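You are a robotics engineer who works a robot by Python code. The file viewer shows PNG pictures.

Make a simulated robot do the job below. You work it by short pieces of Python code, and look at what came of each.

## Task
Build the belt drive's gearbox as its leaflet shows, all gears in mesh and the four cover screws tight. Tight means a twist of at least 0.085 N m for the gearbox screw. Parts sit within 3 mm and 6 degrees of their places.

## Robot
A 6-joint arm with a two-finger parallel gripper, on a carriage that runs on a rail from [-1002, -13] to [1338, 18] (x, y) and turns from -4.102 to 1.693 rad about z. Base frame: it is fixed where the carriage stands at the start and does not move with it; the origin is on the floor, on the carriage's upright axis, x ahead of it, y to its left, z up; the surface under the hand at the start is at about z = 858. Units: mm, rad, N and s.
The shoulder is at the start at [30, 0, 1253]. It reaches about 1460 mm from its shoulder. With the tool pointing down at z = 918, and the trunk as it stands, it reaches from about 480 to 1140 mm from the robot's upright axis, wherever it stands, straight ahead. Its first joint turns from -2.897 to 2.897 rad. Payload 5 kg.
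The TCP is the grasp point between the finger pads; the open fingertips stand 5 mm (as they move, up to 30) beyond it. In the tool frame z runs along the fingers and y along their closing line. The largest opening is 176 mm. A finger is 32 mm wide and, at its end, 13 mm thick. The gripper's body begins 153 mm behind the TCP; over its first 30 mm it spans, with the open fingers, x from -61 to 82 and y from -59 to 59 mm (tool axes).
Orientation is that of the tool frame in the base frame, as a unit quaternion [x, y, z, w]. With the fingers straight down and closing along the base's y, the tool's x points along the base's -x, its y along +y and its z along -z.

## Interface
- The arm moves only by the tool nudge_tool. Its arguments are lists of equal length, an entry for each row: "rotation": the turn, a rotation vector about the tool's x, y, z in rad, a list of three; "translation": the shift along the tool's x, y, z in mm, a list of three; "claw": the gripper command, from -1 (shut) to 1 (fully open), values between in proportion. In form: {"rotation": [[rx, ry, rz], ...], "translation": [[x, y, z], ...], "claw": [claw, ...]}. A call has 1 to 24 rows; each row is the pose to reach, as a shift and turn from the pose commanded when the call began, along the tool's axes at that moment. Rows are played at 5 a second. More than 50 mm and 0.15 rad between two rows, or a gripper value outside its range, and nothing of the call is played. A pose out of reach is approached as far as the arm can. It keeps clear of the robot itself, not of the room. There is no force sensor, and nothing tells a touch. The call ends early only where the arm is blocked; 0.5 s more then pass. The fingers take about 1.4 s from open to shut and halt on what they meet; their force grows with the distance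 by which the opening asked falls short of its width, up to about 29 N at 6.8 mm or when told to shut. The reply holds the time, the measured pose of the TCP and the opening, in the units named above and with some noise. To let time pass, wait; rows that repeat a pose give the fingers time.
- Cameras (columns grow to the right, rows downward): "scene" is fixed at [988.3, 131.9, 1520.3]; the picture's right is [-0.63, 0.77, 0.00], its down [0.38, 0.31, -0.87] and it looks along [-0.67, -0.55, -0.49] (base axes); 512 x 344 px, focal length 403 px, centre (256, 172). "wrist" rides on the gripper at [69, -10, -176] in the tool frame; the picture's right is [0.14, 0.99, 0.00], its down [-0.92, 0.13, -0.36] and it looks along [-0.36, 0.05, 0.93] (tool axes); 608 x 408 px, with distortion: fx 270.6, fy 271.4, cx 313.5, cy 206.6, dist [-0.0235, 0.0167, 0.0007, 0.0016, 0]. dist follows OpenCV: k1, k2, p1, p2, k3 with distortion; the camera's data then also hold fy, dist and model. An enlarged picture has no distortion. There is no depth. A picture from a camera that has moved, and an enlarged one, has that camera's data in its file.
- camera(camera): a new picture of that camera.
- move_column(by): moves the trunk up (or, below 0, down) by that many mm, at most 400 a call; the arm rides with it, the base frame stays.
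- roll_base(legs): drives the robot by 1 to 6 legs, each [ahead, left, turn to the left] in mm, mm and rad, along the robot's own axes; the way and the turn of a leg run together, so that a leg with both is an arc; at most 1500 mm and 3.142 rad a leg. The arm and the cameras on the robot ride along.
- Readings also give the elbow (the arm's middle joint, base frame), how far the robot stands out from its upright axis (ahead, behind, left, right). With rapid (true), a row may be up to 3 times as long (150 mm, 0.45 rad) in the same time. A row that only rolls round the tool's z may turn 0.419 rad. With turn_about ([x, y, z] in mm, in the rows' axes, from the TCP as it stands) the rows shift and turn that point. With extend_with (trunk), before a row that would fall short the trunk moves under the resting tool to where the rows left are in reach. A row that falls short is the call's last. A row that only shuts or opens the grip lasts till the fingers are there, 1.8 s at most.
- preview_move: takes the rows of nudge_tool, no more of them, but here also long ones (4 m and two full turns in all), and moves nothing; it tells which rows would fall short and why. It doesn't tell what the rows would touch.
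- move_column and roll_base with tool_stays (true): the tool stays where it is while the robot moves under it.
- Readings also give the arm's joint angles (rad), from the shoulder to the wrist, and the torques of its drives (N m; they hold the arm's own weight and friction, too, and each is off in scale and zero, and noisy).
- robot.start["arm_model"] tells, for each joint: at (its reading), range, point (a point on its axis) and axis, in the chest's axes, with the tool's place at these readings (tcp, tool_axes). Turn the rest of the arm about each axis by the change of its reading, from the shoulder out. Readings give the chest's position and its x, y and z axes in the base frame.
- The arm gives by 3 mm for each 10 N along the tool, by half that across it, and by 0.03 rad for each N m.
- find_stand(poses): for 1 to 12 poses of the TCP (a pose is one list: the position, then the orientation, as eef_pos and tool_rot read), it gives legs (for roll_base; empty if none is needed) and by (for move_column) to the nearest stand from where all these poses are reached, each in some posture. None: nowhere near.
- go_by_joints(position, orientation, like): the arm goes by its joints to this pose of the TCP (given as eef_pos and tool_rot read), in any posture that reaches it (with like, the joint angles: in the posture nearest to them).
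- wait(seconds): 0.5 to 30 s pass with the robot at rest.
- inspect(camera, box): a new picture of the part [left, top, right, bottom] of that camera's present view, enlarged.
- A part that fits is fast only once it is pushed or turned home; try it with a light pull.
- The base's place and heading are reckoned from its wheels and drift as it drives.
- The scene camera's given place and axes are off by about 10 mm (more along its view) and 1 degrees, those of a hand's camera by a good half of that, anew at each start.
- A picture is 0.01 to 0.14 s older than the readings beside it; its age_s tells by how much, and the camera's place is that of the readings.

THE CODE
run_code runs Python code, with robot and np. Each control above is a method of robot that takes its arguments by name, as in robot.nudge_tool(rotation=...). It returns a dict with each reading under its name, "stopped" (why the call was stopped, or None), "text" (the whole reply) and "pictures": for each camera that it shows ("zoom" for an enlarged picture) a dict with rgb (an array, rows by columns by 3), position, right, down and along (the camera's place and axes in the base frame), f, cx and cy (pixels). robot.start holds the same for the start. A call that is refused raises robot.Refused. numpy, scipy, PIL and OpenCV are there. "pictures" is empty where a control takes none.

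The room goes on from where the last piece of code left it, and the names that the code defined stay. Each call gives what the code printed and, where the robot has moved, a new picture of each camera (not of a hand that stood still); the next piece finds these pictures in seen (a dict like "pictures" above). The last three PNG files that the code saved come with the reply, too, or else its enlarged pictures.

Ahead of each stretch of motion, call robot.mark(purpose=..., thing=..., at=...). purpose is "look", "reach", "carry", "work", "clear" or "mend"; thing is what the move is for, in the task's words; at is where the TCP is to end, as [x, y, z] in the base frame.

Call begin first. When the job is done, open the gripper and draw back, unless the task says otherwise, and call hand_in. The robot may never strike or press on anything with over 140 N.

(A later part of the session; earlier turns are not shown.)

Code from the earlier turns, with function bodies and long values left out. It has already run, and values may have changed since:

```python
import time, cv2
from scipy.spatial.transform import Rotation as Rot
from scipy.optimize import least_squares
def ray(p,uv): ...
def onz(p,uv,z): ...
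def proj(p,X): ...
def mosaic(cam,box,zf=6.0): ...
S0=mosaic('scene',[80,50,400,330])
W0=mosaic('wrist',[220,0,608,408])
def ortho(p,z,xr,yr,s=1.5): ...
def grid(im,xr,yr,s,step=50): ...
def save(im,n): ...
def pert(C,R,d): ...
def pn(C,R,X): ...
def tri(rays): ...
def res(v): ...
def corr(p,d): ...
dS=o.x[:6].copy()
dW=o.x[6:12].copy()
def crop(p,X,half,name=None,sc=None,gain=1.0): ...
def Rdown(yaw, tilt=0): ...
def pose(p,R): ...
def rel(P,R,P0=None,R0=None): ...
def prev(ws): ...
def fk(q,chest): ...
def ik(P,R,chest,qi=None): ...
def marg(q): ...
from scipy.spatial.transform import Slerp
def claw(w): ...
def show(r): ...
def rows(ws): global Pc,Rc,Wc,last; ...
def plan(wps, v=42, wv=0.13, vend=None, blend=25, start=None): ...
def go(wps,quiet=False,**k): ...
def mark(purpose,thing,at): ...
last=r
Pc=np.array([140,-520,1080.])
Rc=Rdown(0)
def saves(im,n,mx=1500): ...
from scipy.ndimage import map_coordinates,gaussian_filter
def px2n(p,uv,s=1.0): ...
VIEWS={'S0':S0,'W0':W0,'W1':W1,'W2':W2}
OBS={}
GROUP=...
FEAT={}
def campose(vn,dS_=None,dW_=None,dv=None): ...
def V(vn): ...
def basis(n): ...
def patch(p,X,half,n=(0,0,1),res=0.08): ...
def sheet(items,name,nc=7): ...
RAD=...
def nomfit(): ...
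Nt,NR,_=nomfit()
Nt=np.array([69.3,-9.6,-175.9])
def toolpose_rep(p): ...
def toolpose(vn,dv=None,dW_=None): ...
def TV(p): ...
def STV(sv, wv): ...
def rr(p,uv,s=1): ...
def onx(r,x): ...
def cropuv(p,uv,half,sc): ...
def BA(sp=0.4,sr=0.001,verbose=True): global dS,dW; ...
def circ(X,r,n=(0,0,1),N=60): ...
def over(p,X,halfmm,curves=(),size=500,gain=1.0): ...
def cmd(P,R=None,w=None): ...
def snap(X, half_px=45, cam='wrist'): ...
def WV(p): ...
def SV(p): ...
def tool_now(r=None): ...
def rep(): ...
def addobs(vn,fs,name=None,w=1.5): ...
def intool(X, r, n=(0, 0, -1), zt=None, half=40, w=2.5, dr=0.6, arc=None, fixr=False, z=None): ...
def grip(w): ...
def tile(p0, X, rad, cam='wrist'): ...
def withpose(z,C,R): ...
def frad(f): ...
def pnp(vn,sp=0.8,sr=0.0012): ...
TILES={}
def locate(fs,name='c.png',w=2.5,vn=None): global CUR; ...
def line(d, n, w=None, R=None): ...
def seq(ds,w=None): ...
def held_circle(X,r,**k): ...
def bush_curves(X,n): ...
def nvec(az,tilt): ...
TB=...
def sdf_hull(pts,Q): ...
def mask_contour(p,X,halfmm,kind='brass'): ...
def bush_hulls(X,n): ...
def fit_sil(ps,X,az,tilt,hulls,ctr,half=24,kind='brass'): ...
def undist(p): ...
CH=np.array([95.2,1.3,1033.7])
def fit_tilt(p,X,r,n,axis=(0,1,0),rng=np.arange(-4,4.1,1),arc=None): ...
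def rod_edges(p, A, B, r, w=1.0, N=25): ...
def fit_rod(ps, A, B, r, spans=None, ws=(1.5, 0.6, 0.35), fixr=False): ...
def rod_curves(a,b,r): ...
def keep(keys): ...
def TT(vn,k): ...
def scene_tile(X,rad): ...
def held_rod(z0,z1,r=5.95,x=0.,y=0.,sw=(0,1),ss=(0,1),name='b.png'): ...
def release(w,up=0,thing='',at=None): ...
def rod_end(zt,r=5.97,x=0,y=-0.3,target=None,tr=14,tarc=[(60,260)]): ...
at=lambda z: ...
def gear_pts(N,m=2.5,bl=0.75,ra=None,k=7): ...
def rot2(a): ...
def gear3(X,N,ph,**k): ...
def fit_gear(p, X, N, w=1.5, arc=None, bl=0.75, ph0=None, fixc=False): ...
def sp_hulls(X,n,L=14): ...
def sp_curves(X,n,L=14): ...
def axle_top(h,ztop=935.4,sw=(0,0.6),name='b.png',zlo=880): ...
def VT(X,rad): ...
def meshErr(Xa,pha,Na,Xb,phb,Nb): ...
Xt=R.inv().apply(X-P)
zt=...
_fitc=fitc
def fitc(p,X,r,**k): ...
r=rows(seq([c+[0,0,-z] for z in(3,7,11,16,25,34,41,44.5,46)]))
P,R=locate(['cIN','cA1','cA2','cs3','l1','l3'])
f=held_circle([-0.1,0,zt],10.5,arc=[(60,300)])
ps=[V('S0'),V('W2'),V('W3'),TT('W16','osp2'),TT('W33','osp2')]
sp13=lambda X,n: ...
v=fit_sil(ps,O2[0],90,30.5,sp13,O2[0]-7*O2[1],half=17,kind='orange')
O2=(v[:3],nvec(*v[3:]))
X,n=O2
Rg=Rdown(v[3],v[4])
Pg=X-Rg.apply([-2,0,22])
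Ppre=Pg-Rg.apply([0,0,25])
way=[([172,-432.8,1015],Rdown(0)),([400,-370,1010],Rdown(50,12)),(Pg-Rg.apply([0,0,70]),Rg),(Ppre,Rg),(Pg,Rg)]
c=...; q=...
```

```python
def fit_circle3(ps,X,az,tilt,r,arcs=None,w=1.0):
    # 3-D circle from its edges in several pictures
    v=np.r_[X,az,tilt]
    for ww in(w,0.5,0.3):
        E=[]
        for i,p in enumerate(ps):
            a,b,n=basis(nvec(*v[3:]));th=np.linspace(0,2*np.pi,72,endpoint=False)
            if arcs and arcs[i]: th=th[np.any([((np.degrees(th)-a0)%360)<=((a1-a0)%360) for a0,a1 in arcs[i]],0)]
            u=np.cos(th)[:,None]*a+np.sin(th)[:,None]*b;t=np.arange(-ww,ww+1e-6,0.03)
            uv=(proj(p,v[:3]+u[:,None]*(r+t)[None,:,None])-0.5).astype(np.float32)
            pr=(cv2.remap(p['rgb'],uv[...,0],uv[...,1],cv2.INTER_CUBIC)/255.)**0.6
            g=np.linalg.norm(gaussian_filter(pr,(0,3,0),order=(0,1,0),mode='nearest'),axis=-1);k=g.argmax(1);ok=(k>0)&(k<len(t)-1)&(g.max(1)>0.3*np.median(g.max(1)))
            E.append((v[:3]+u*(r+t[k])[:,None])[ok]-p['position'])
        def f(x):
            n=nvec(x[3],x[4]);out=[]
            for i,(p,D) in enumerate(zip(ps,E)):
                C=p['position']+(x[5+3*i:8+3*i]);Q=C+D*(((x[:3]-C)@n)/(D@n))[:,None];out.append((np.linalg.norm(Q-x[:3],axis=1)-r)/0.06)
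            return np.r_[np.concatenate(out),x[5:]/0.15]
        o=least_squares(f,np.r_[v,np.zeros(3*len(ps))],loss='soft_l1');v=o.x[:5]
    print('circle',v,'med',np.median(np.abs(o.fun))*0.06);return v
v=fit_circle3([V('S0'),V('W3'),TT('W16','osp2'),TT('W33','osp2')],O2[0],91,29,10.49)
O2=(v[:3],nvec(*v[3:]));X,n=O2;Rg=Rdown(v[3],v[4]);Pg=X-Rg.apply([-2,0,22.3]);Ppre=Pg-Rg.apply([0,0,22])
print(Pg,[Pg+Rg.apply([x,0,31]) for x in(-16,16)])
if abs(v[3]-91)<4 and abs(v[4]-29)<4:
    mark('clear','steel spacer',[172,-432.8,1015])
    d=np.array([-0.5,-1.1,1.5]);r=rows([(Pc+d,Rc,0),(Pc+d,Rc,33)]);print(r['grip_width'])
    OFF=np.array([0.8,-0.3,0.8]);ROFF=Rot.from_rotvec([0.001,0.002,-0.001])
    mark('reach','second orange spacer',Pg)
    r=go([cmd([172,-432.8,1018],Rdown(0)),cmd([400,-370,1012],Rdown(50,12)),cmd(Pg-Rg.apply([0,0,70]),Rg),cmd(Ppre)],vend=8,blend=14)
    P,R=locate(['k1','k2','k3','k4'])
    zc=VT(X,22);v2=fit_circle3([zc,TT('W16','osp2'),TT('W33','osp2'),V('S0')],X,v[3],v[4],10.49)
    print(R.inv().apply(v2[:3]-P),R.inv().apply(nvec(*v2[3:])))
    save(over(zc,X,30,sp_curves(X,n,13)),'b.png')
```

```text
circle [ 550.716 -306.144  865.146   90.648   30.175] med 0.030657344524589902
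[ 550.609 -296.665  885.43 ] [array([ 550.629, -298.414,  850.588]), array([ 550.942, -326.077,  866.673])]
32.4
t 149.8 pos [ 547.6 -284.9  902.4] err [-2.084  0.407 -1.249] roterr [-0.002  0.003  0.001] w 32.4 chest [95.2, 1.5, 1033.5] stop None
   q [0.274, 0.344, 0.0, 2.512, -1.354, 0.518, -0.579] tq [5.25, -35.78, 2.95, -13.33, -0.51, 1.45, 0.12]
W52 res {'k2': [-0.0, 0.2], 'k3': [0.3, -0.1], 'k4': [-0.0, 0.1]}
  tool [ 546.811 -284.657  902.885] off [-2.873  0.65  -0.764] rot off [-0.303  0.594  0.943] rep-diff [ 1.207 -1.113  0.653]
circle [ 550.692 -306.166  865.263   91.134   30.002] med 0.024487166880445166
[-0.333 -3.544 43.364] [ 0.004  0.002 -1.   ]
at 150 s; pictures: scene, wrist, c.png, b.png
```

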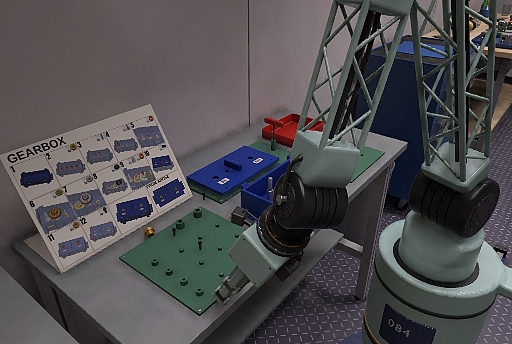

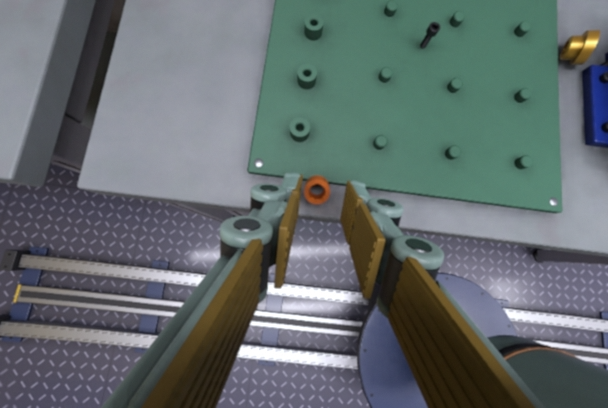

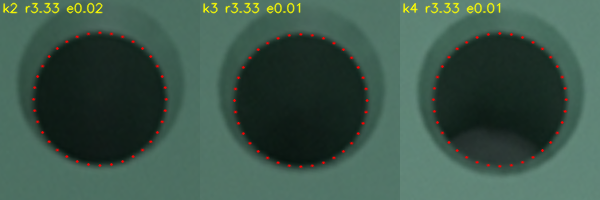

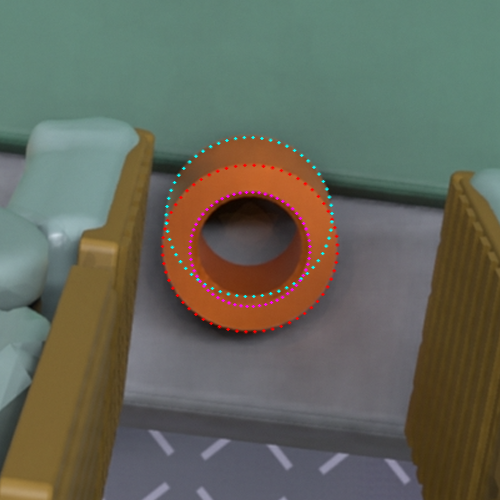

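```python
keep(dict(scr2=(FEAT['scr2']-[0,0,10],18),B=(TB['B'][0],25)))
d=Rc.apply([1.7,-3.0,21]);r=rows([(Pc+Rc.apply([1.2,-2.8,6]),Rc,32),(Pc+Rc.apply([1.7,-3.0,15]),Rc,32),(Pc+d,Rc,32)]);show(r)
P,R=locate(['k2','k3','k4'],None)
f=held_circle([-2,0,22.3],10.49)
if f['rms']<0.1 and abs(f['X'][1])<2.5 and f['ok']>0.7:
    Xt=f['Xd']*[1,0,1];r=grip(0)
    h=np.array([114.0,-433.5,935.4]);Ph=h+[Xt[0],0,Xt[2]+13+8];OFF=np.array([0.8,-0.8,1.3])
    mark('carry','second orange spacer',Ph)
    r=go([(Pc-Rc.apply([0,0,60]),Rc),cmd([400,-370,1015],Rdown(50,12)),cmd([190,-420,1020],Rdown(0)),cmd([Ph[0],Ph[1],1015]),cmd(Ph)],vend=8,blend=18)
    P,R=locate(['cIN','cA1','cA2','cOUT','cs4','l2','l4'])
    f=held_circle(Xt,10.49)
    _,a_,n2,f2=fit_tilt(TV(f['z']),f['X'],10.49,[0,0,-1.],arc=[(25,155),(205,335)])
    zs=scene_tile(h,35);zc=VT(h,25)
    bot=P+R.apply(f['X']+[0,0,13]);print(bot,h-bot)
    cv=[circ(h-[0,0,1.3],5.97),circ(np.r_[h[:2],911.6],5.97),circ(bot,10.49)]
    save(np.hstack([over(zc,h,25,cv,600,1.2),over(zs,h,30,cv,600,1.3)]),'b.png')
```

```text
t 150.7 pos [ 554.4 -297.6  884.1] err [ 1.533 -0.288 -2.267] roterr [-0.     0.003 -0.002] w 32.4 chest [95.4, 1.3, 1033.5] stop None
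   q [0.298, 0.387, 0.0, 2.505, -1.436, 0.506, -0.511] tq [5.09, -38.94, 3.02, -12.85, -0.14, 1.41, -0.09]
W53 res {'k2': [-0.8, 0.0], 'k3': [-0.0, -0.1], 'k4': [0.5, 0.0]}
  tool [ 553.145 -297.299  885.434] off [ 0.279  0.013 -0.934] rot off [ 1.626  1.614 -1.913] rep-diff [-0.739  0.119  0.049]
held [-2.611  2.407 22.3  ] r 10.548 rms 0.039 by size [-2.232  2.312 21.274]
grip 20.7 t 151.5
t 156.0 pos [ 112.6 -434.5  977.5] err [ 1.632 -1.8    1.126] roterr [0.001 0.002 0.001] w 20.7 chest [95.4, 1.4, 1033.5] stop None
   q [1.595, 0.131, 0.0, 2.402, -0.002, 0.609, -1.599] tq [5.2, -28.05, 3.01, -19.1, 0.03, -0.15, 0.07]
W54 res {'cIN': [-0.1, 0.0], 'cA1': [0.3, 0.1], 'cA2': [-0.1, -0.2], 'cOUT': [0.1, 0.2], 'cs4': [-0.3, -0.0], 'l2': [-0.2, -0.1], 'l4': [0.3, 0.0]}
  tool [ 112.734 -434.057  978.227] off [ 1.767 -1.357  1.854] rot off [ 1.084  1.145 -1.011] rep-diff [ 0.067  0.077 -0.552]
held [-2.36   0.09  21.274] r 10.538 rms 0.075 by size [-2.045  0.021 20.425]
[(np.float64(-4.0), np.float64(0.089)), (np.float64(-3.0), np.float64(0.084)), (np.float64(-2.0), np.float64(0.087)), (np.float64(-1.0), np.float64(0.069)), (np.float64(0.0), np.float64(0.085)), (np.float64(1.0), np.float64(0.088)), (np.float64(2.0), np.float64(0.079)), (np.float64(3.0), np.float64(0.092)), (np.float64(4.0), np.float64(0.091))]
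[ 115.124 -433.964  943.956] [-1.124  0.464 -8.556]
at 156 s; pictures: scene, wrist, c.png, b.png
```

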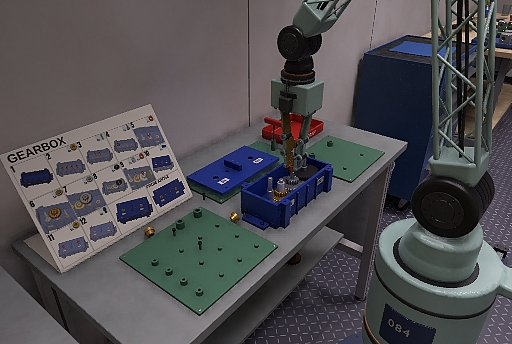

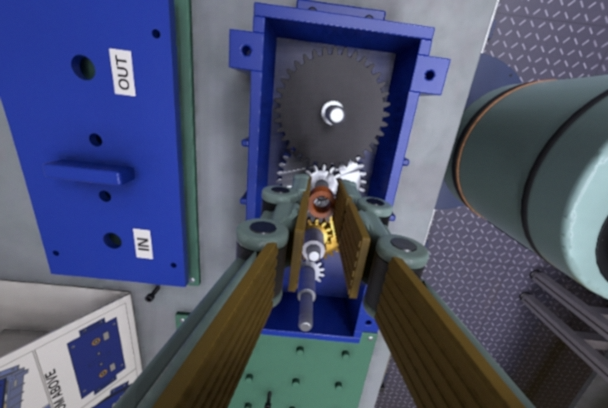

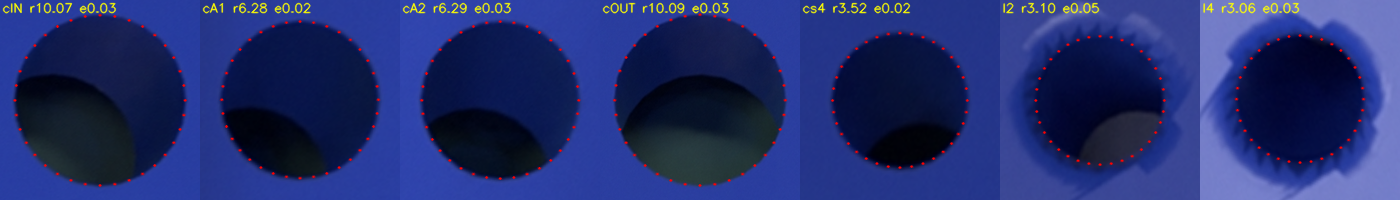

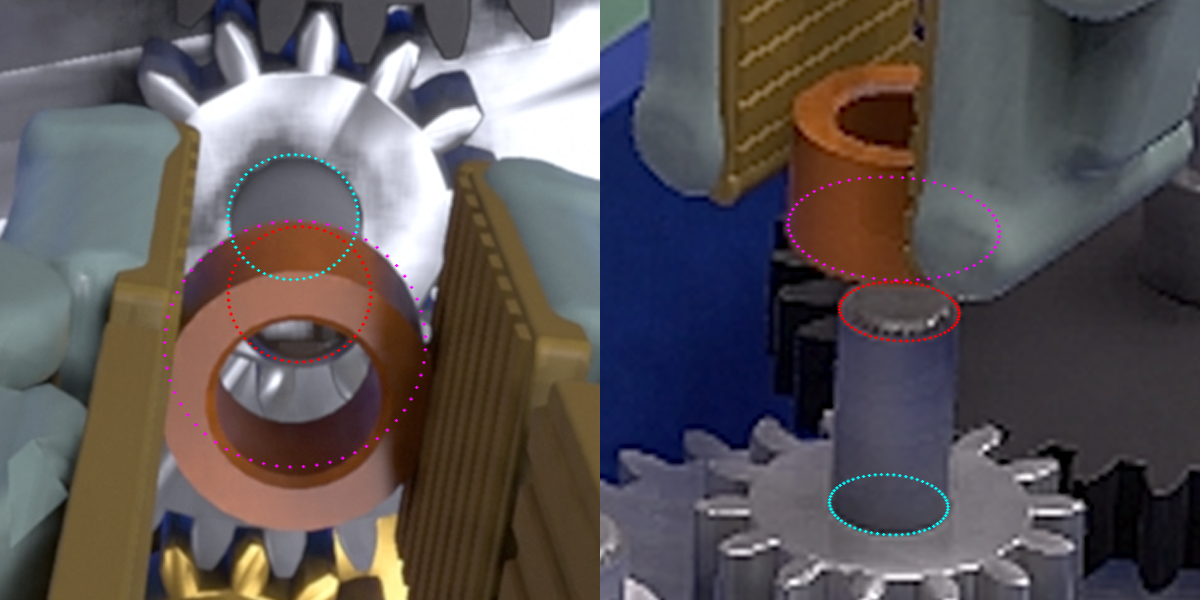

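```python
mark('work','second orange spacer',[111.8,-433.7,946])
c=np.array([-0.8,0.1,0])
r=rows(seq([c+[0,0,-z] for z in(3,7,11,16,23,29,32.5,34)]));show(r)
P,R=locate(['cIN','cA1','cA2','cOUT','cs4','l2','l4'],None)
print('top',P+R.apply(f['X']))
save(over(scene_tile([114,-433.5,920],40),[114,-433.5,920],40,[],600,1.3),'b.png')
o=BA(sp=0.6,sr=0.001,verbose=False);print(o.cost,dS,dW)
for k in['cs1','cs2','cs3','cs4','cIN','cA1','cA2','cOUT','l1','l2','l3','l4','h1','h2','h3','h4','tp']: print(k,FEAT[k])
xr=(-20,290);yr=(-760,-550)
save(np.vstack([grid(ortho(V(v),z,xr,yr,3),xr,yr,3,10) for v,z in(('W1',900.6),('S0',900.6))]),'a.png')
```

```text
t 157.8 pos [ 111.3 -432.7  946.5] err [ 1.132 -0.1    4.126] roterr [0.001 0.002 0.003] w 20.7 chest [95.4, 1.6, 1033.7] stop None
   q [1.6, 0.182, 0.0, 2.436, 0.002, 0.524, -1.607] tq [5.45, -22.22, 3.17, -13.6, 0.13, -0.42, 0.17]
W55 res {'cIN': [0.1, -0.2], 'cA1': [-0.0, 0.0], 'cA2': [-0.2, 0.0], 'cOUT': [-0.1, 0.1], 'cs4': [0.0, 0.2], 'l2': [0.3, -0.2], 'l4': [0.1, -0.1]}
  tool [ 111.259 -433.858  946.801] off [ 1.092 -1.258  4.427] rot off [ 0.624 -0.253  1.355] rep-diff [-0.196 -1.001  0.245]
top [ 113.667 -433.771  925.532]
129.73673244842956 [ 6.72  -4.783 -4.315 -0.004  0.003 -0.001] [-5.706 -2.2   11.999  0.001 -0.005  0.005]
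cs1 [ 242.079 -717.936  878.604]
cs2 [  12.148 -721.113  878.612]
cs3 [ 240.268 -585.951  878.609]
cs4 [  10.339 -589.152  878.621]
cIN [ 217.438 -652.266  878.599]
cA1 [ 164.951 -652.999  878.61 ]
cA2 [ 107.471 -653.784  878.632]
cOUT [  44.978 -654.668  878.599]
l1 [ 249.049 -497.857  926.779]
l2 [  19.12  -501.012  926.78 ]
l3 [ 247.231 -365.874  926.777]
l4 [  17.301 -369.056  926.762]
h1 [ 224.455 -432.194  864.546]
h2 [ 171.953 -432.924  864.542]
h3 [ 114.442 -433.726  864.538]
h4 [  51.949 -434.578  864.539]
tp [15.66  22.865 30.061]
at 158 s; pictures: scene, wrist, b.png, a.png
```

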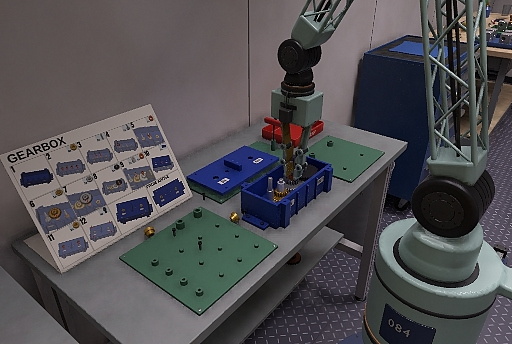

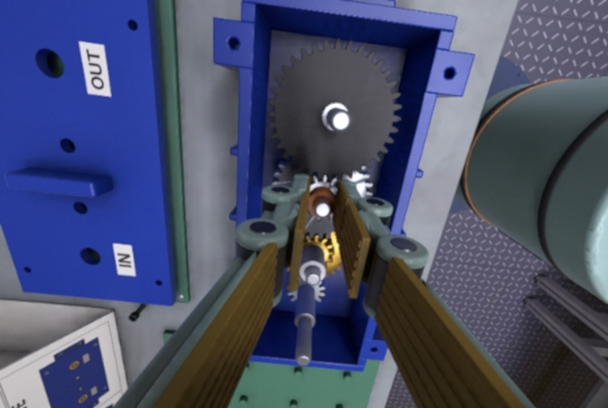

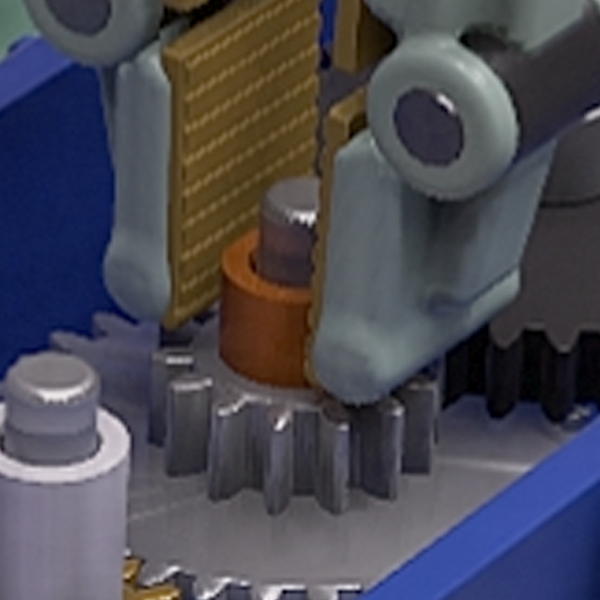

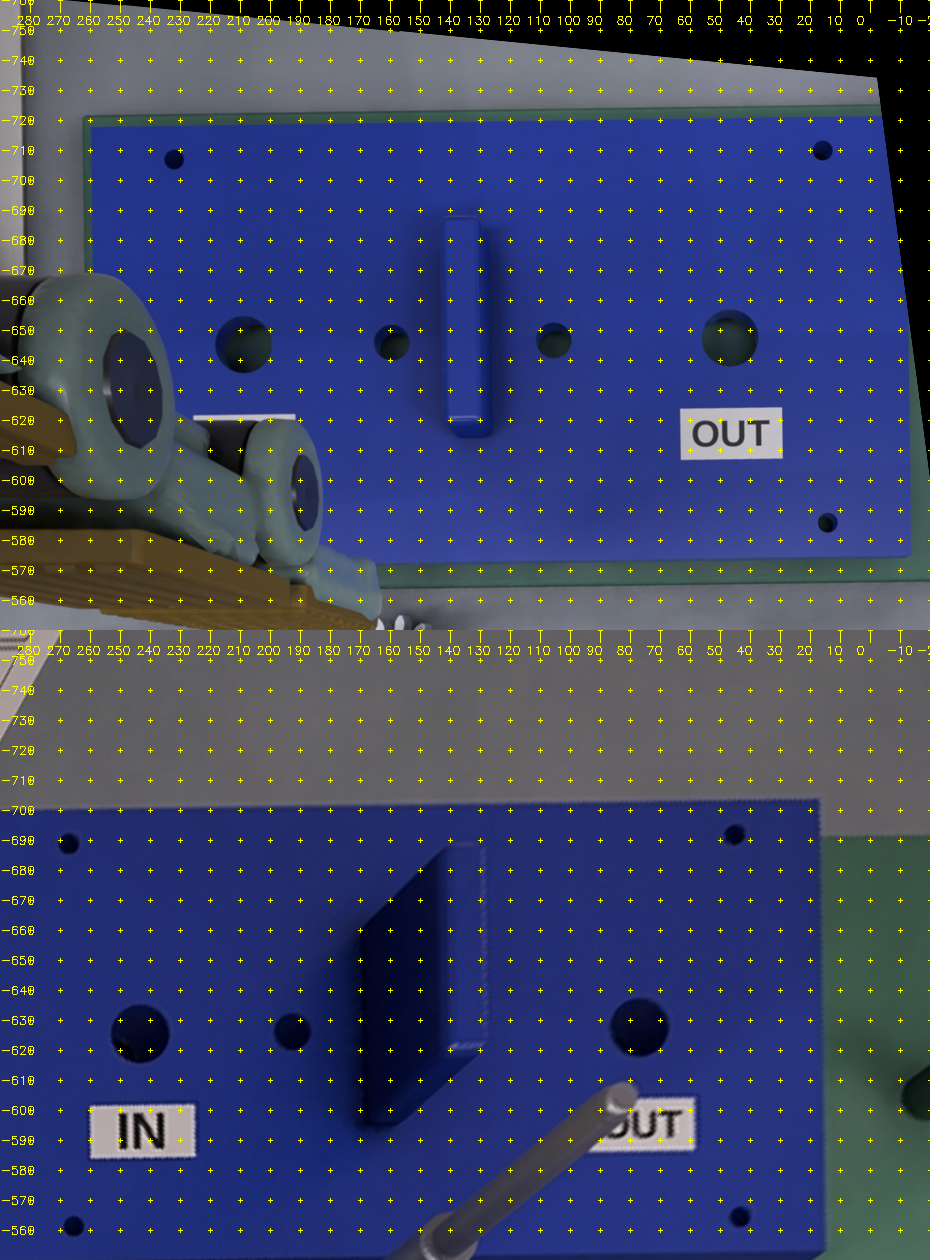

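```python
mark('clear','second orange spacer',[118,-470,1030])
d=np.array([0.3,0,3]);r=rows([(Pc+d,Rc,0),(Pc+d,Rc,32)]);print(r['grip_width'])
OFF=np.array([0.8,-0.5,1.0])
r=go([cmd([112,-433.7,1012],Rdown(0)),cmd([122,-500,1025],Rdown(-32))],vend=12,blend=14)
P,R=locate(['cIN','cA1','cA2','cOUT','cs4','cs2','l1','l2','l3','l4'])
vn=CUR[2];TILES[vn,'m']=mosaic('wrist',[230,0,608,330],zf=4.5);pm=TT(vn,'m');zs=SV(mosaic('scene',[245,150,335,215]))
xr=(-20,290);yr=(-520,-350)
save(np.vstack([ortho(pm,905,xr,yr,4),cv2.resize(zs['rgb'],(1240,int(1240*zs['rgb'].shape[0]/zs['rgb'].shape[1])))[:700]]),'a.png')
it=[];TOPS={}
for k,X in dict(IN=[224.4,-432.3,964.6],A1=[171.9,-432.8,935.4],A2=[114.2,-433.7,935.4],OUT=[52,-434.5,964.6]).items():
    f1=fitc(pm,X,4.6,w=2.2,dr=0.5);f2=fitc(zs,X,4.6,w=2.2,dr=0.5);it+=[(k+' w %.2f'%f1['r'],f1['vis']),(k+' s %.2f'%f2['r'],f2['vis'])]
    TOPS[k]=tri([(p['position'],f_['X']-p['position']) for p,f_ in((pm,f1),(zs,f2))]);print(k,f1['X'],f2['X'],TOPS[k])
sheet(it,'b.png',4)
```

```text
32.3
t 160.8 pos [ 122.3 -499.9 1023.8] err [ 1.1 -0.4 -0.2] roterr [-0.    -0.002  0.003] w 32.3 chest [95.5, 1.4, 1033.5] stop None
   q [1.574, 0.154, 0.0, 2.231, 0.003, 0.756, -1.023] tq [4.64, -31.03, 2.77, -21.73, 0.05, 0.03, 0.09]
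W56 res {'cA2': [-0.6, 0.2], 'cOUT': [0.1, -0.1], 'cs4': [0.3, 0.1], 'cs2': [0.3, -0.2], 'l2': [-0.4, 0.0], 'l3': [0.2, -0.1]}
  tool [ 122.508 -499.524 1024.67 ] off [ 1.308 -0.024  0.67 ] rot off [-1.536 -0.28  -0.639] rep-diff [-0.267 -0.331  0.628]
IN [ 226.471 -434.744  964.6  ] [ 224.517 -432.477  964.6  ] [ 225.287 -433.644  964.95 ]
A1 [ 172.33 -432.33  935.4 ] [ 171.596 -433.563  935.4  ] [ 172.256 -432.702  935.976]
A2 [ 114.328 -432.993  935.4  ] [ 113.527 -433.91   935.4  ] [ 114.287 -433.224  935.978]
OUT [  52.381 -434.001  964.6  ] [  52.713 -433.795  964.6  ] [  52.385 -433.978  964.411]
at 161 s; pictures: scene, wrist, c.png, a.png, b.png
```

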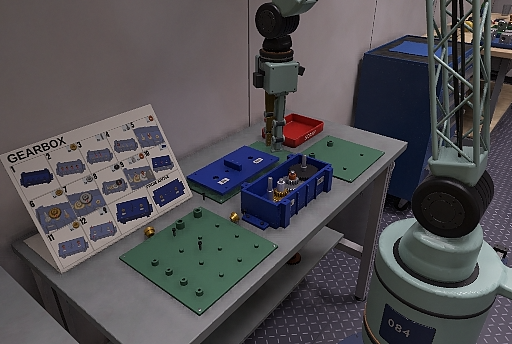

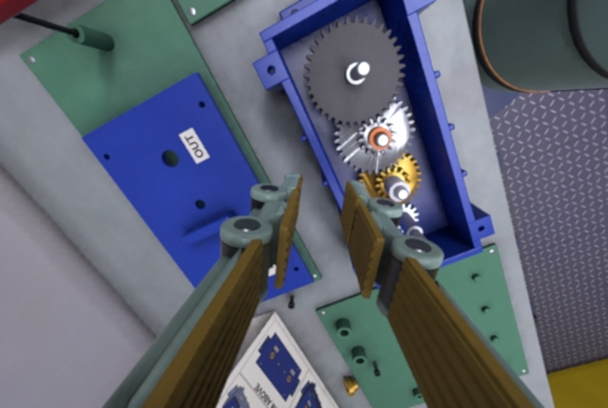

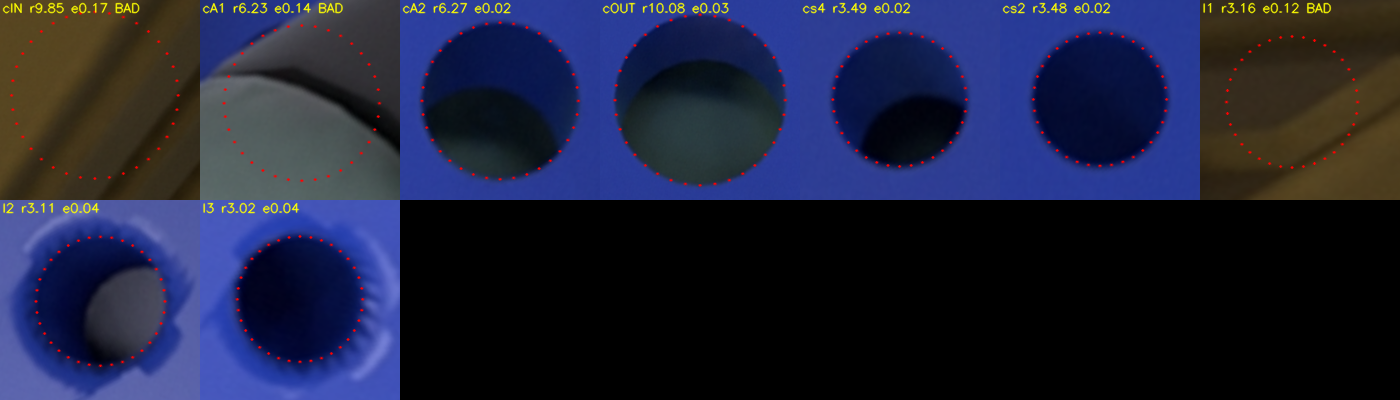

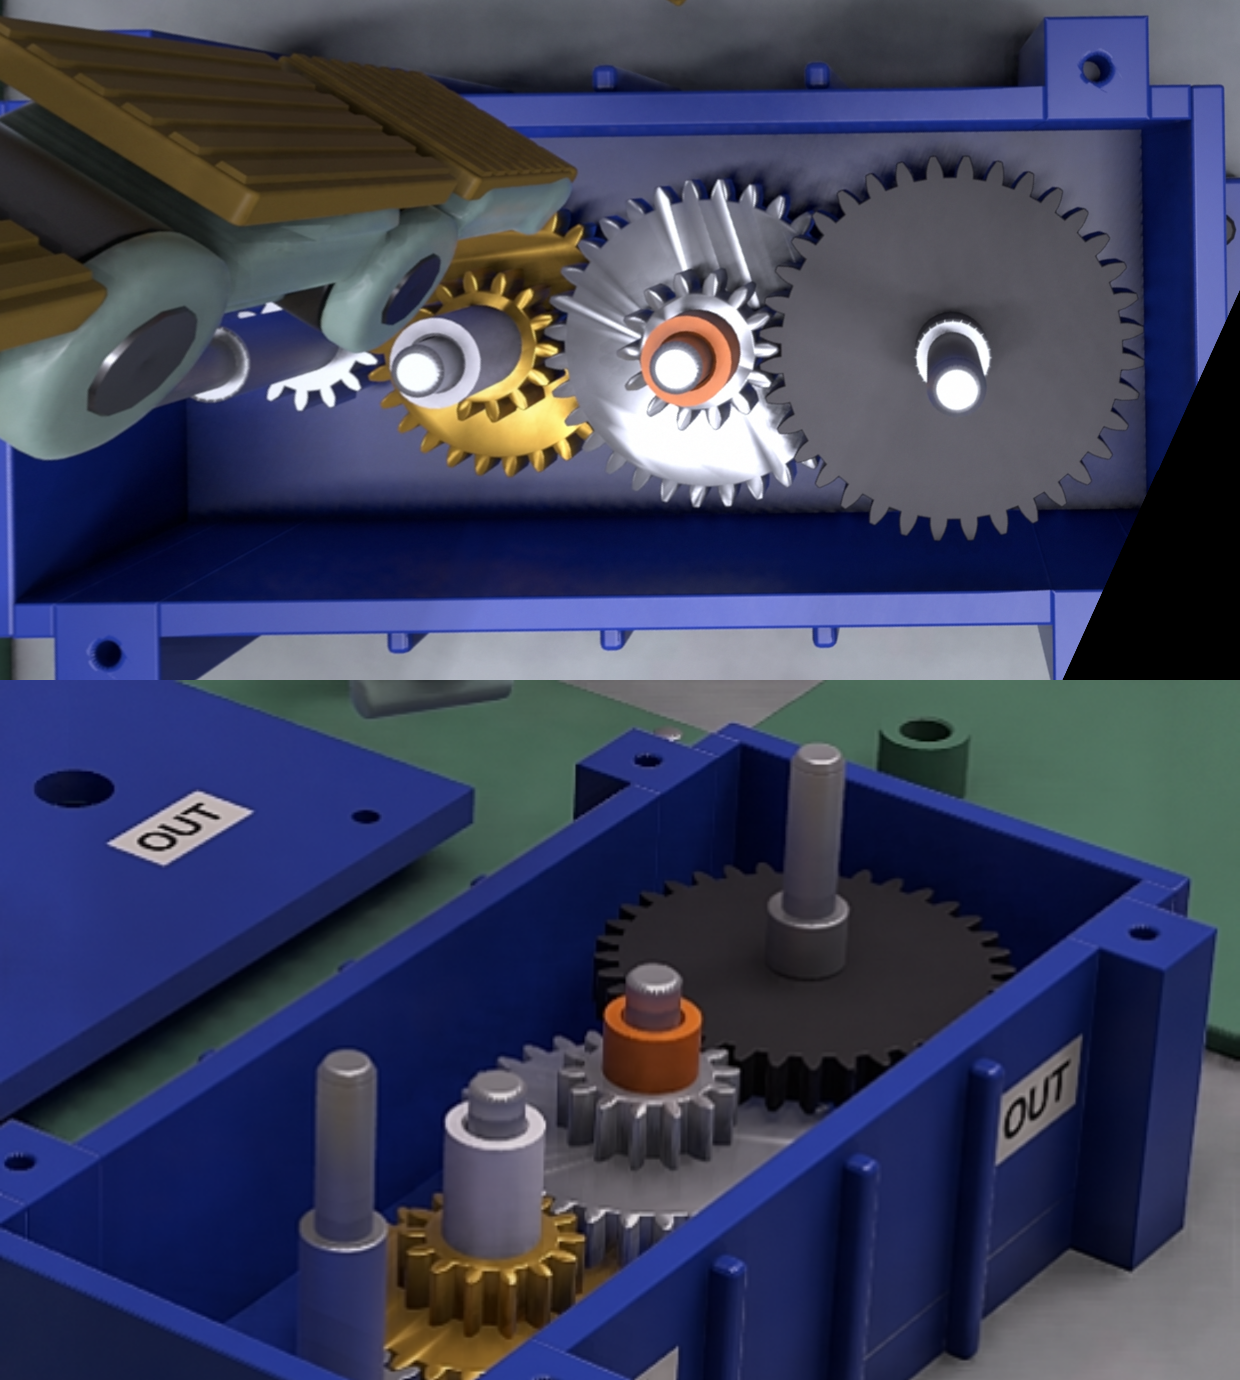

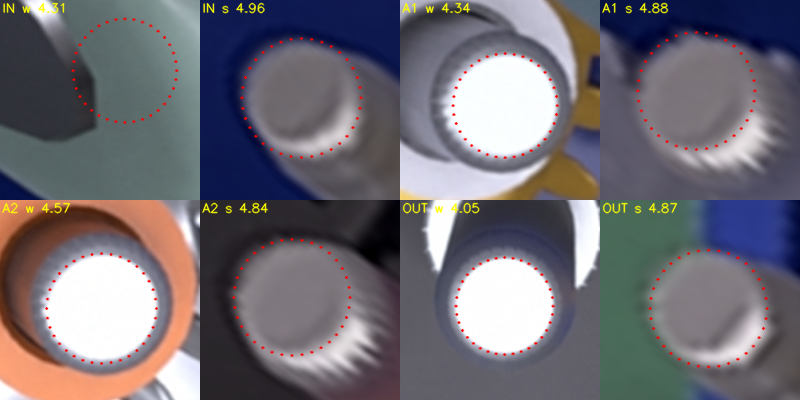

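```python
Pg=np.array([136.2,-653.4,912]);Rg=Rdown(-89.2);OFF=np.array([1.0,-0.2,0.8]);ROFF=Rot.from_rotvec([-0.001,0.0,0.0])
mark('reach','cover',Pg)
r=go([cmd([134,-635,985],Rg),cmd([Pg[0],Pg[1],950]),cmd(Pg)],vend=6,blend=20)
COV=['cIN','cOUT','cs1','cs2','cs3','cs4','cA1','cA2']
P,R=locate(COV)
print(R.inv().apply(np.array([136.2,-653.4,900.6])-P))
```

```text
t 163.9 pos [ 136.  -652.6  911.7] err [0.8 0.6 0.5] roterr [-0.001  0.003 -0.003] w 32.3 chest [95.4, 1.4, 1033.5] stop None
   q [1.552, 0.469, 0.0, 2.023, -0.003, 0.651, 0.009] tq [5.46, -48.86, 2.61, -19.24, 0.06, -0.06, 0.03]
W57 res {'cIN': [-0.2, -0.3], 'cOUT': [0.2, 0.5], 'cs2': [0.1, -0.4], 'cs3': [0.2, 0.2], 'cs4': [-0.3, -0.0]}
  tool [ 135.715 -652.368  912.362] off [0.515 0.832 1.162] rot off [-2.81   1.334 -2.662] rep-diff [-1.565  0.334  0.196]
[-1.016  0.49  11.763]
at 164 s; pictures: scene, wrist, c.png
```

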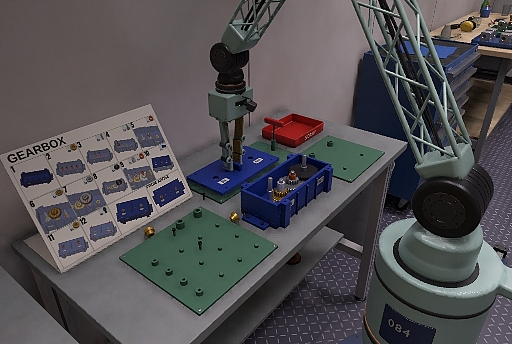

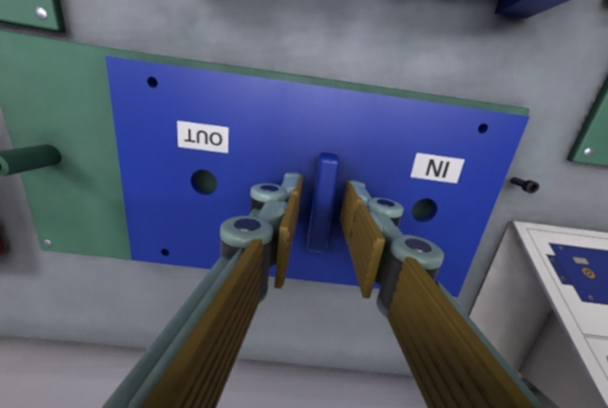

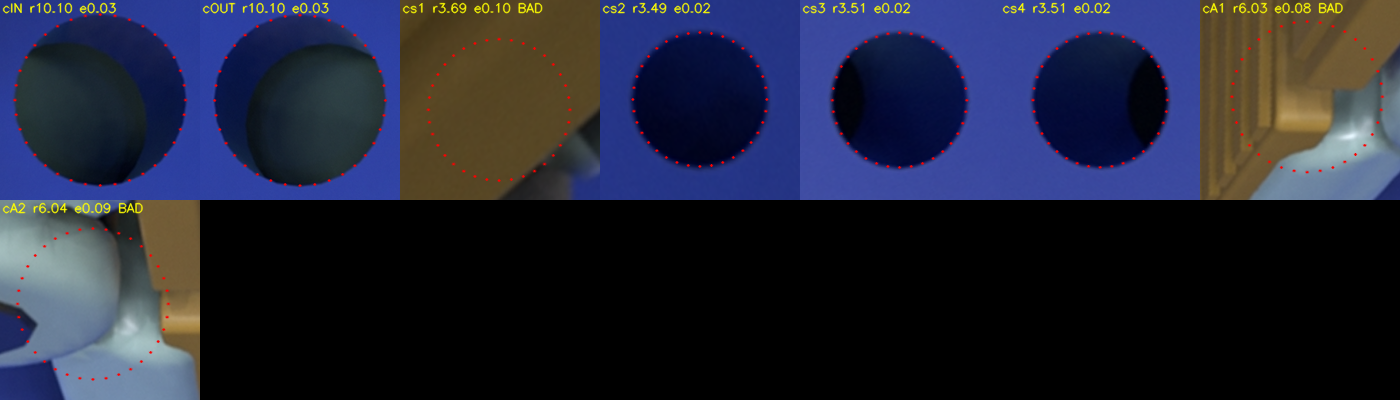

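```python
FEAT['rvD']=onz(V('W0'),proj(W0,[600-1015/1.5,-880+501/1.5,858]),856.3)
FEAT['rvE']=onz(V('S0'),proj(S0,[600-1002/1.5,-880+804/1.5,858]),856.3)
FEAT['rvF']=onz(V('W0'),proj(W0,[600-473/1.5,-880+229/1.5,858]),856.3)
RV=['rv1','rv2','rv3','rvA','rvB','rvD','rvE','rvF'];GROUP['rv']=RV+['rvC']
for k in RV+['rvC']: RAD[k]=3.75
it=[]
def tryfit(vn,p,k,w=1.5):
    u,v=proj(p,FEAT[k]);H_,W_=p['rgb'].shape[:2]
    if not(25<u<W_-25 and 25<v<H_-25): return
    f=fitc(p,FEAT[k],RAD[k],w=w,dr=0.25);good=f['rms']<0.16 and f['ok']>0.7 and abs(f['r']-RAD[k])<0.3
    it.append((f"{vn} {k} {f['r']:.2f} {f['rms']:.2f} {'' if good else 'BAD'}",f['vis']))
    if good: OBS[vn,k]=(f['n'],0.0005 if vn[0]=='W' else 0.0003)
for vn in['S0','W0','W1','W2','W3','W4']:
    for k in RV: tryfit(vn,V(vn),k)
p0=withpose(VIEWS['W57'],*campose('W57'))
for k in RV:
    z=tile(p0,FEAT[k],8)
    if z is not None: tryfit('W57',withpose(z,*campose('W57')),k)
sheet(it,'a.png')
```

```text
at 164 s; pictures: a.png
```

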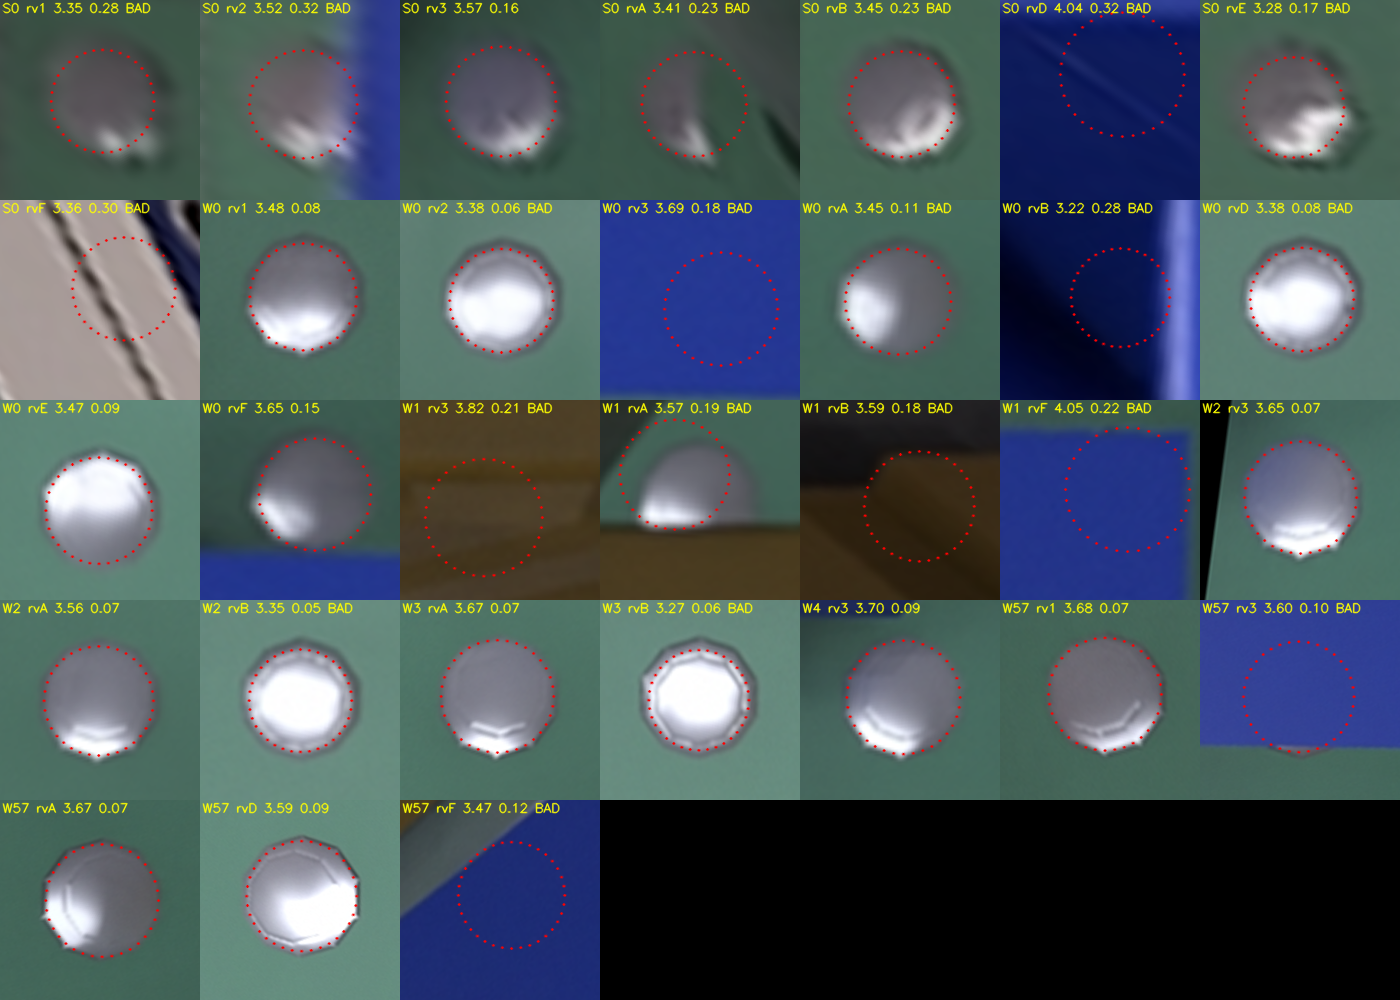

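```python
for k in RV+['rvC']: RAD[k]=3.5
it=[]
for vn,ks in dict(W0=['rv1','rv2','rvA','rvD','rvE','rvF'],W2=['rv3','rvA','rvB'],W3=['rvA','rvB'],W4=['rv3']).items():
    for k in ks: tryfit(vn,V(vn),k)
o=BA(sp=0.6,sr=0.001,verbose=False);print(o.cost)
for k in RV: print(k,FEAT[k],[v for v,f in OBS if f==k])
COV0={k:FEAT[k].copy() for k in COV}
LUG=dict(cs1='l1',cs2='l2',cs3='l3',cs4='l4',cIN='h1',cA1='h2',cA2='h3',cOUT='h4')
dd=np.array([FEAT[LUG[k]]-COV0[k] for k in COV]);print(dd[:,:2]);shift=dd[:,:2].mean(0)
P57,R57=toolpose('W57');COVT={k:R57.T@(COV0[k]-P57) for k in COV}
r=grip(0)
Ph=np.r_[P57[:2]+shift+[0.5,0],1017]
mark('carry','cover',Ph)
r=go([(Pc+[0,0,112],Rc),cmd(Ph+[0,0,10]),cmd(Ph)],vend=8,blend=12,v=36)
P,R=locate(RV+['hold'])
def cover_pose(T=None,ks=('cIN','cOUT','cs1','cs2','cs3','cs4'),name='b.png'):
    # pose of the held cover in the tool frame from its holes
    P,R,vn=CUR;p0=withpose(VIEWS[vn],*campose(vn));Xs=np.array([COVT[k] for k in ks]);c=np.array([0,0,33.]);x=np.zeros(6) if T is None else T
    mv=lambda x,X:Rot.from_rotvec(x[3:]).apply(X-c)+c+x[:3]
    zs=[tile(p0,P+R.apply(mv(x,X)),RAD[k]+5) for k,X in zip(ks,Xs)];Cm,Rm=pert(Nt,NR,dW)
    for w in(2.5,0.6):
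        fs=[None if z is None else fitc(TV(z),mv(x,X),RAD[k],n=Rot.from_rotvec(x[3:]).apply([0,0,-1.]),w=w,dr=0.25) for z,k,X in zip(zs,ks,Xs)]
        g=[i for i,f in enumerate(fs) if f and f['rms']<0.08 and f['ok']>0.7]
        ob=np.array([fs[i]['n'] for i in g]);o=least_squares(lambda x:np.r_[((pn(Cm,Rm,mv(x,Xs[g]))-ob)/0.0003).ravel(),x[:3]/3,x[3:]/0.03],x,loss='soft_l1');x=o.x
    sheet([(ks[i],fs[i]['vis']) for i in g],name);print('cover in tool',x[:3],x[3:]*1000,'res',np.abs(o.fun[:-6]).max())
    Wd={k:P+R.apply(mv(x,COVT[k])) for k in COV}
    for k in COV: print(' ',k,Wd[k],'to go',(FEAT[LUG[k]]-Wd[k])[:2])
    return x,Wd
RAD.update(cs1=3.5,cs2=3.5,cs3=3.5,cs4=3.5,cIN=10.08,cOUT=10.08,cA1=6.29,cA2=6.29)
xC,Wd=cover_pose()
```

```text
136.8004442380693
rv1 [-108.712 -742.684  856.786] ['S0', 'W0', 'W57']
rv2 [-110.931 -580.686  856.783] ['S0', 'W0']
rv3 [ 275.986 -575.407  856.791] ['S0', 'W2', 'W4']
rvA [ 344.209 -591.462  856.79 ] ['W2', 'W0', 'W3', 'W57']
rvB [ 340.522 -329.699  856.782] ['S0', 'W2', 'W3']
rvD [ -74.058 -557.343  856.776] ['W57', 'W0']
rvE [ -77.276 -335.441  856.785] ['W0']
rvF [ 278.289 -737.088  856.785] ['W0']
[[  7.037 220.062]
 [  6.993 220.085]
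 [  7.    220.083]
 [  6.999 220.133]
 [  6.99  220.044]
 [  6.989 220.1  ]
 [  7.018 220.073]
 [  6.989 220.054]]
grip 14.1 t 164.6
t 167.5 pos [ 143.4 -431.1 1016.2] err [1.207 1.015 0.   ] roterr [ 0.003 -0.001 -0.003] w 14.1 chest [95.4, 1.2, 1033.4] stop None
   q [1.529, 0.075, 0.0, 2.358, 0.002, 0.712, 0.024] tq [5.3, -30.67, 2.71, -23.16, 0.12, -0.04, -0.04]
W58 res {'rv2': [-0.5, 0.2], 'rvE': [0.1, -0.1], 'hold': [0.2, 0.1], 'rv1': [0.4, -0.1]}
  tool [ 141.978 -431.815 1016.921] off [-0.214  0.299  0.721] rot off [ 0.846 -1.517 -2.586] rep-diff [-0.491  0.346 -0.234]
cover in tool [ 0.336 -0.387 -0.119] [-17.459  -0.53    0.401] res 0.27121997085256117
  cIN [ 223.375 -431.267  985.022] to go [ 1.03  -0.938]
  cOUT [  50.952 -433.602  981.419] to go [ 0.948 -0.963]
  cs1 [ 247.989 -496.949  985.348] to go [ 1.012 -0.91 ]
  cs2 [  18.109 -500.062  980.548] to go [ 0.962 -0.924]
  cs3 [ 246.219 -364.961  985.702] to go [ 0.973 -0.949]
  cs4 [  16.34  -368.074  980.91 ] to go [ 0.923 -0.956]
  cA1 [ 170.901 -431.981  983.934] to go [ 0.999 -0.941]
  cA2 [ 113.432 -432.743  982.755] to go [ 0.958 -0.976]
at 167 s; pictures: scene, wrist, c.png, b.png
```

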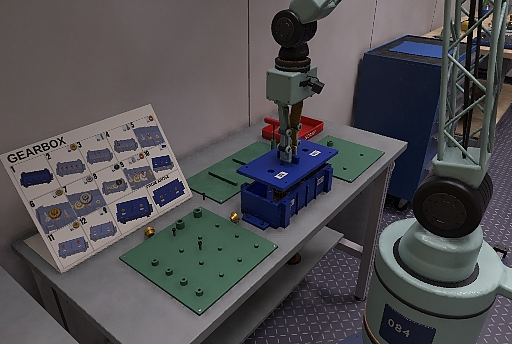

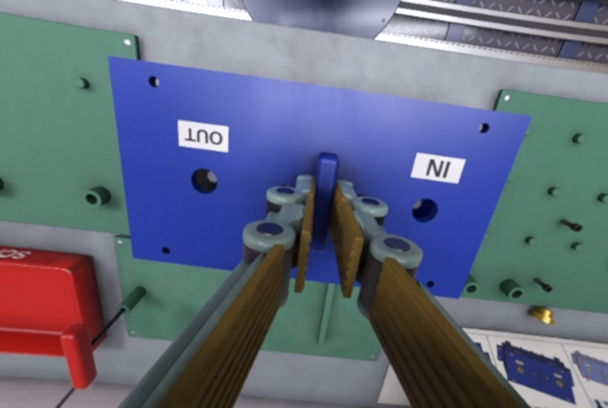

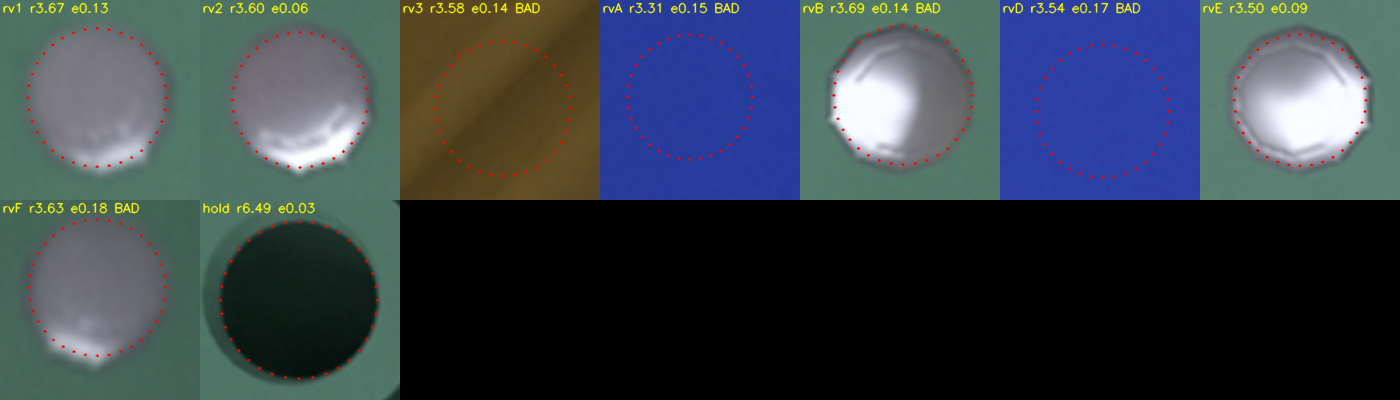

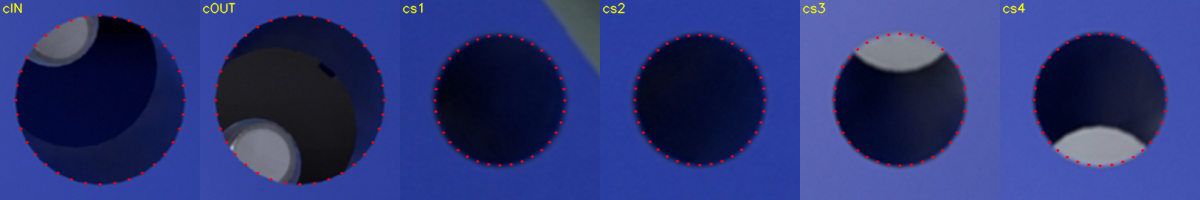

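```python
mark('work','cover',[143.7,-432.6,982])
Rn=Rot.from_rotvec([-0.002,0.0205,0])*Rc;c=np.array([1.65,-0.7,0]);sl=Slerp([0,1],Rot.concatenate([Rc,Rn]))
r=rows([(Pc+c*a+[0,0,-z],sl(a),0) for z,a in((2,.5),(6,1),(12,1),(20,1),(28,1),(33,1),(35,1))]);show(r)
P,R=locate(['rv1','rv2','rvB','rvE','rvF','rvD','rvA','hold'])
xC,Wd=cover_pose(xC)
zs=SV(mosaic('scene',[235,140,340,215]));it=[]
for k in['cs1','cs2','cs3','cs4']:
    f=fitc(zs,Wd[k],3.35,w=1.5,dr=0.2);print(k,(f['X']-Wd[k])[:2],round(f['rms'],2),f['ok']);it.append((k,f['vis']))
save(cv2.resize(zs['rgb'],None,fx=1.8,fy=1.8,interpolation=cv2.INTER_CUBIC),'a.png')
```

```text
t 169.1 pos [ 146.  -433.6  981.7] err [ 2.157 -0.785  0.5  ] roterr [-0.001 -0.002 -0.003] w 14.1 chest [95.5, 1.1, 1033.4] stop None
   q [1.508, 0.126, 0.0, 2.4, -0.035, 0.616, 0.079] tq [5.7, -33.11, 2.47, -22.79, 0.13, 0.02, -0.22]
W59 res {'rv1': [-0.3, -0.2], 'rv2': [-0.1, -0.3], 'rvB': [-0.1, -0.0], 'rvE': [-0.1, 0.4], 'rvA': [0.7, 0.1], 'hold': [0.1, -0.1]}
  tool [ 144.905 -434.082  981.569] off [ 1.063 -1.267  0.369] rot off [-2.98  -0.761 -4.168] rep-diff [-0.19  -0.096 -0.725]
cover in tool [ 0.35  -0.395 -0.186] [-17.509  -0.261   0.387] res 0.49063538564801207
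  cIN [ 225.599 -433.837  948.015] to go [-1.194  1.632]
  cOUT [  53.135 -435.907  948.083] to go [-1.234  1.342]
  cs1 [ 250.113 -499.556  948.181] to go [-1.112  1.698]
  cs2 [  20.178 -502.316  948.275] to go [-1.108  1.33 ]
  cs3 [ 248.554 -367.566  947.846] to go [-1.361  1.656]
  cs4 [  18.621 -370.325  947.949] to go [-1.357  1.295]
  cA1 [ 173.112 -434.47   948.045] to go [-1.212  1.548]
  cA2 [ 115.63  -435.144  948.09 ] to go [-1.24   1.425]
cs1 [-0.233  0.008] 0.05 1.0
cs2 [ 1.519 -1.341] 0.28 0
cs3 [-0.165  0.013] 0.05 1.0
cs4 [0.118 0.128] 0.06 1.0
at 169 s; pictures: scene, wrist, c.png, b.png, a.png
```

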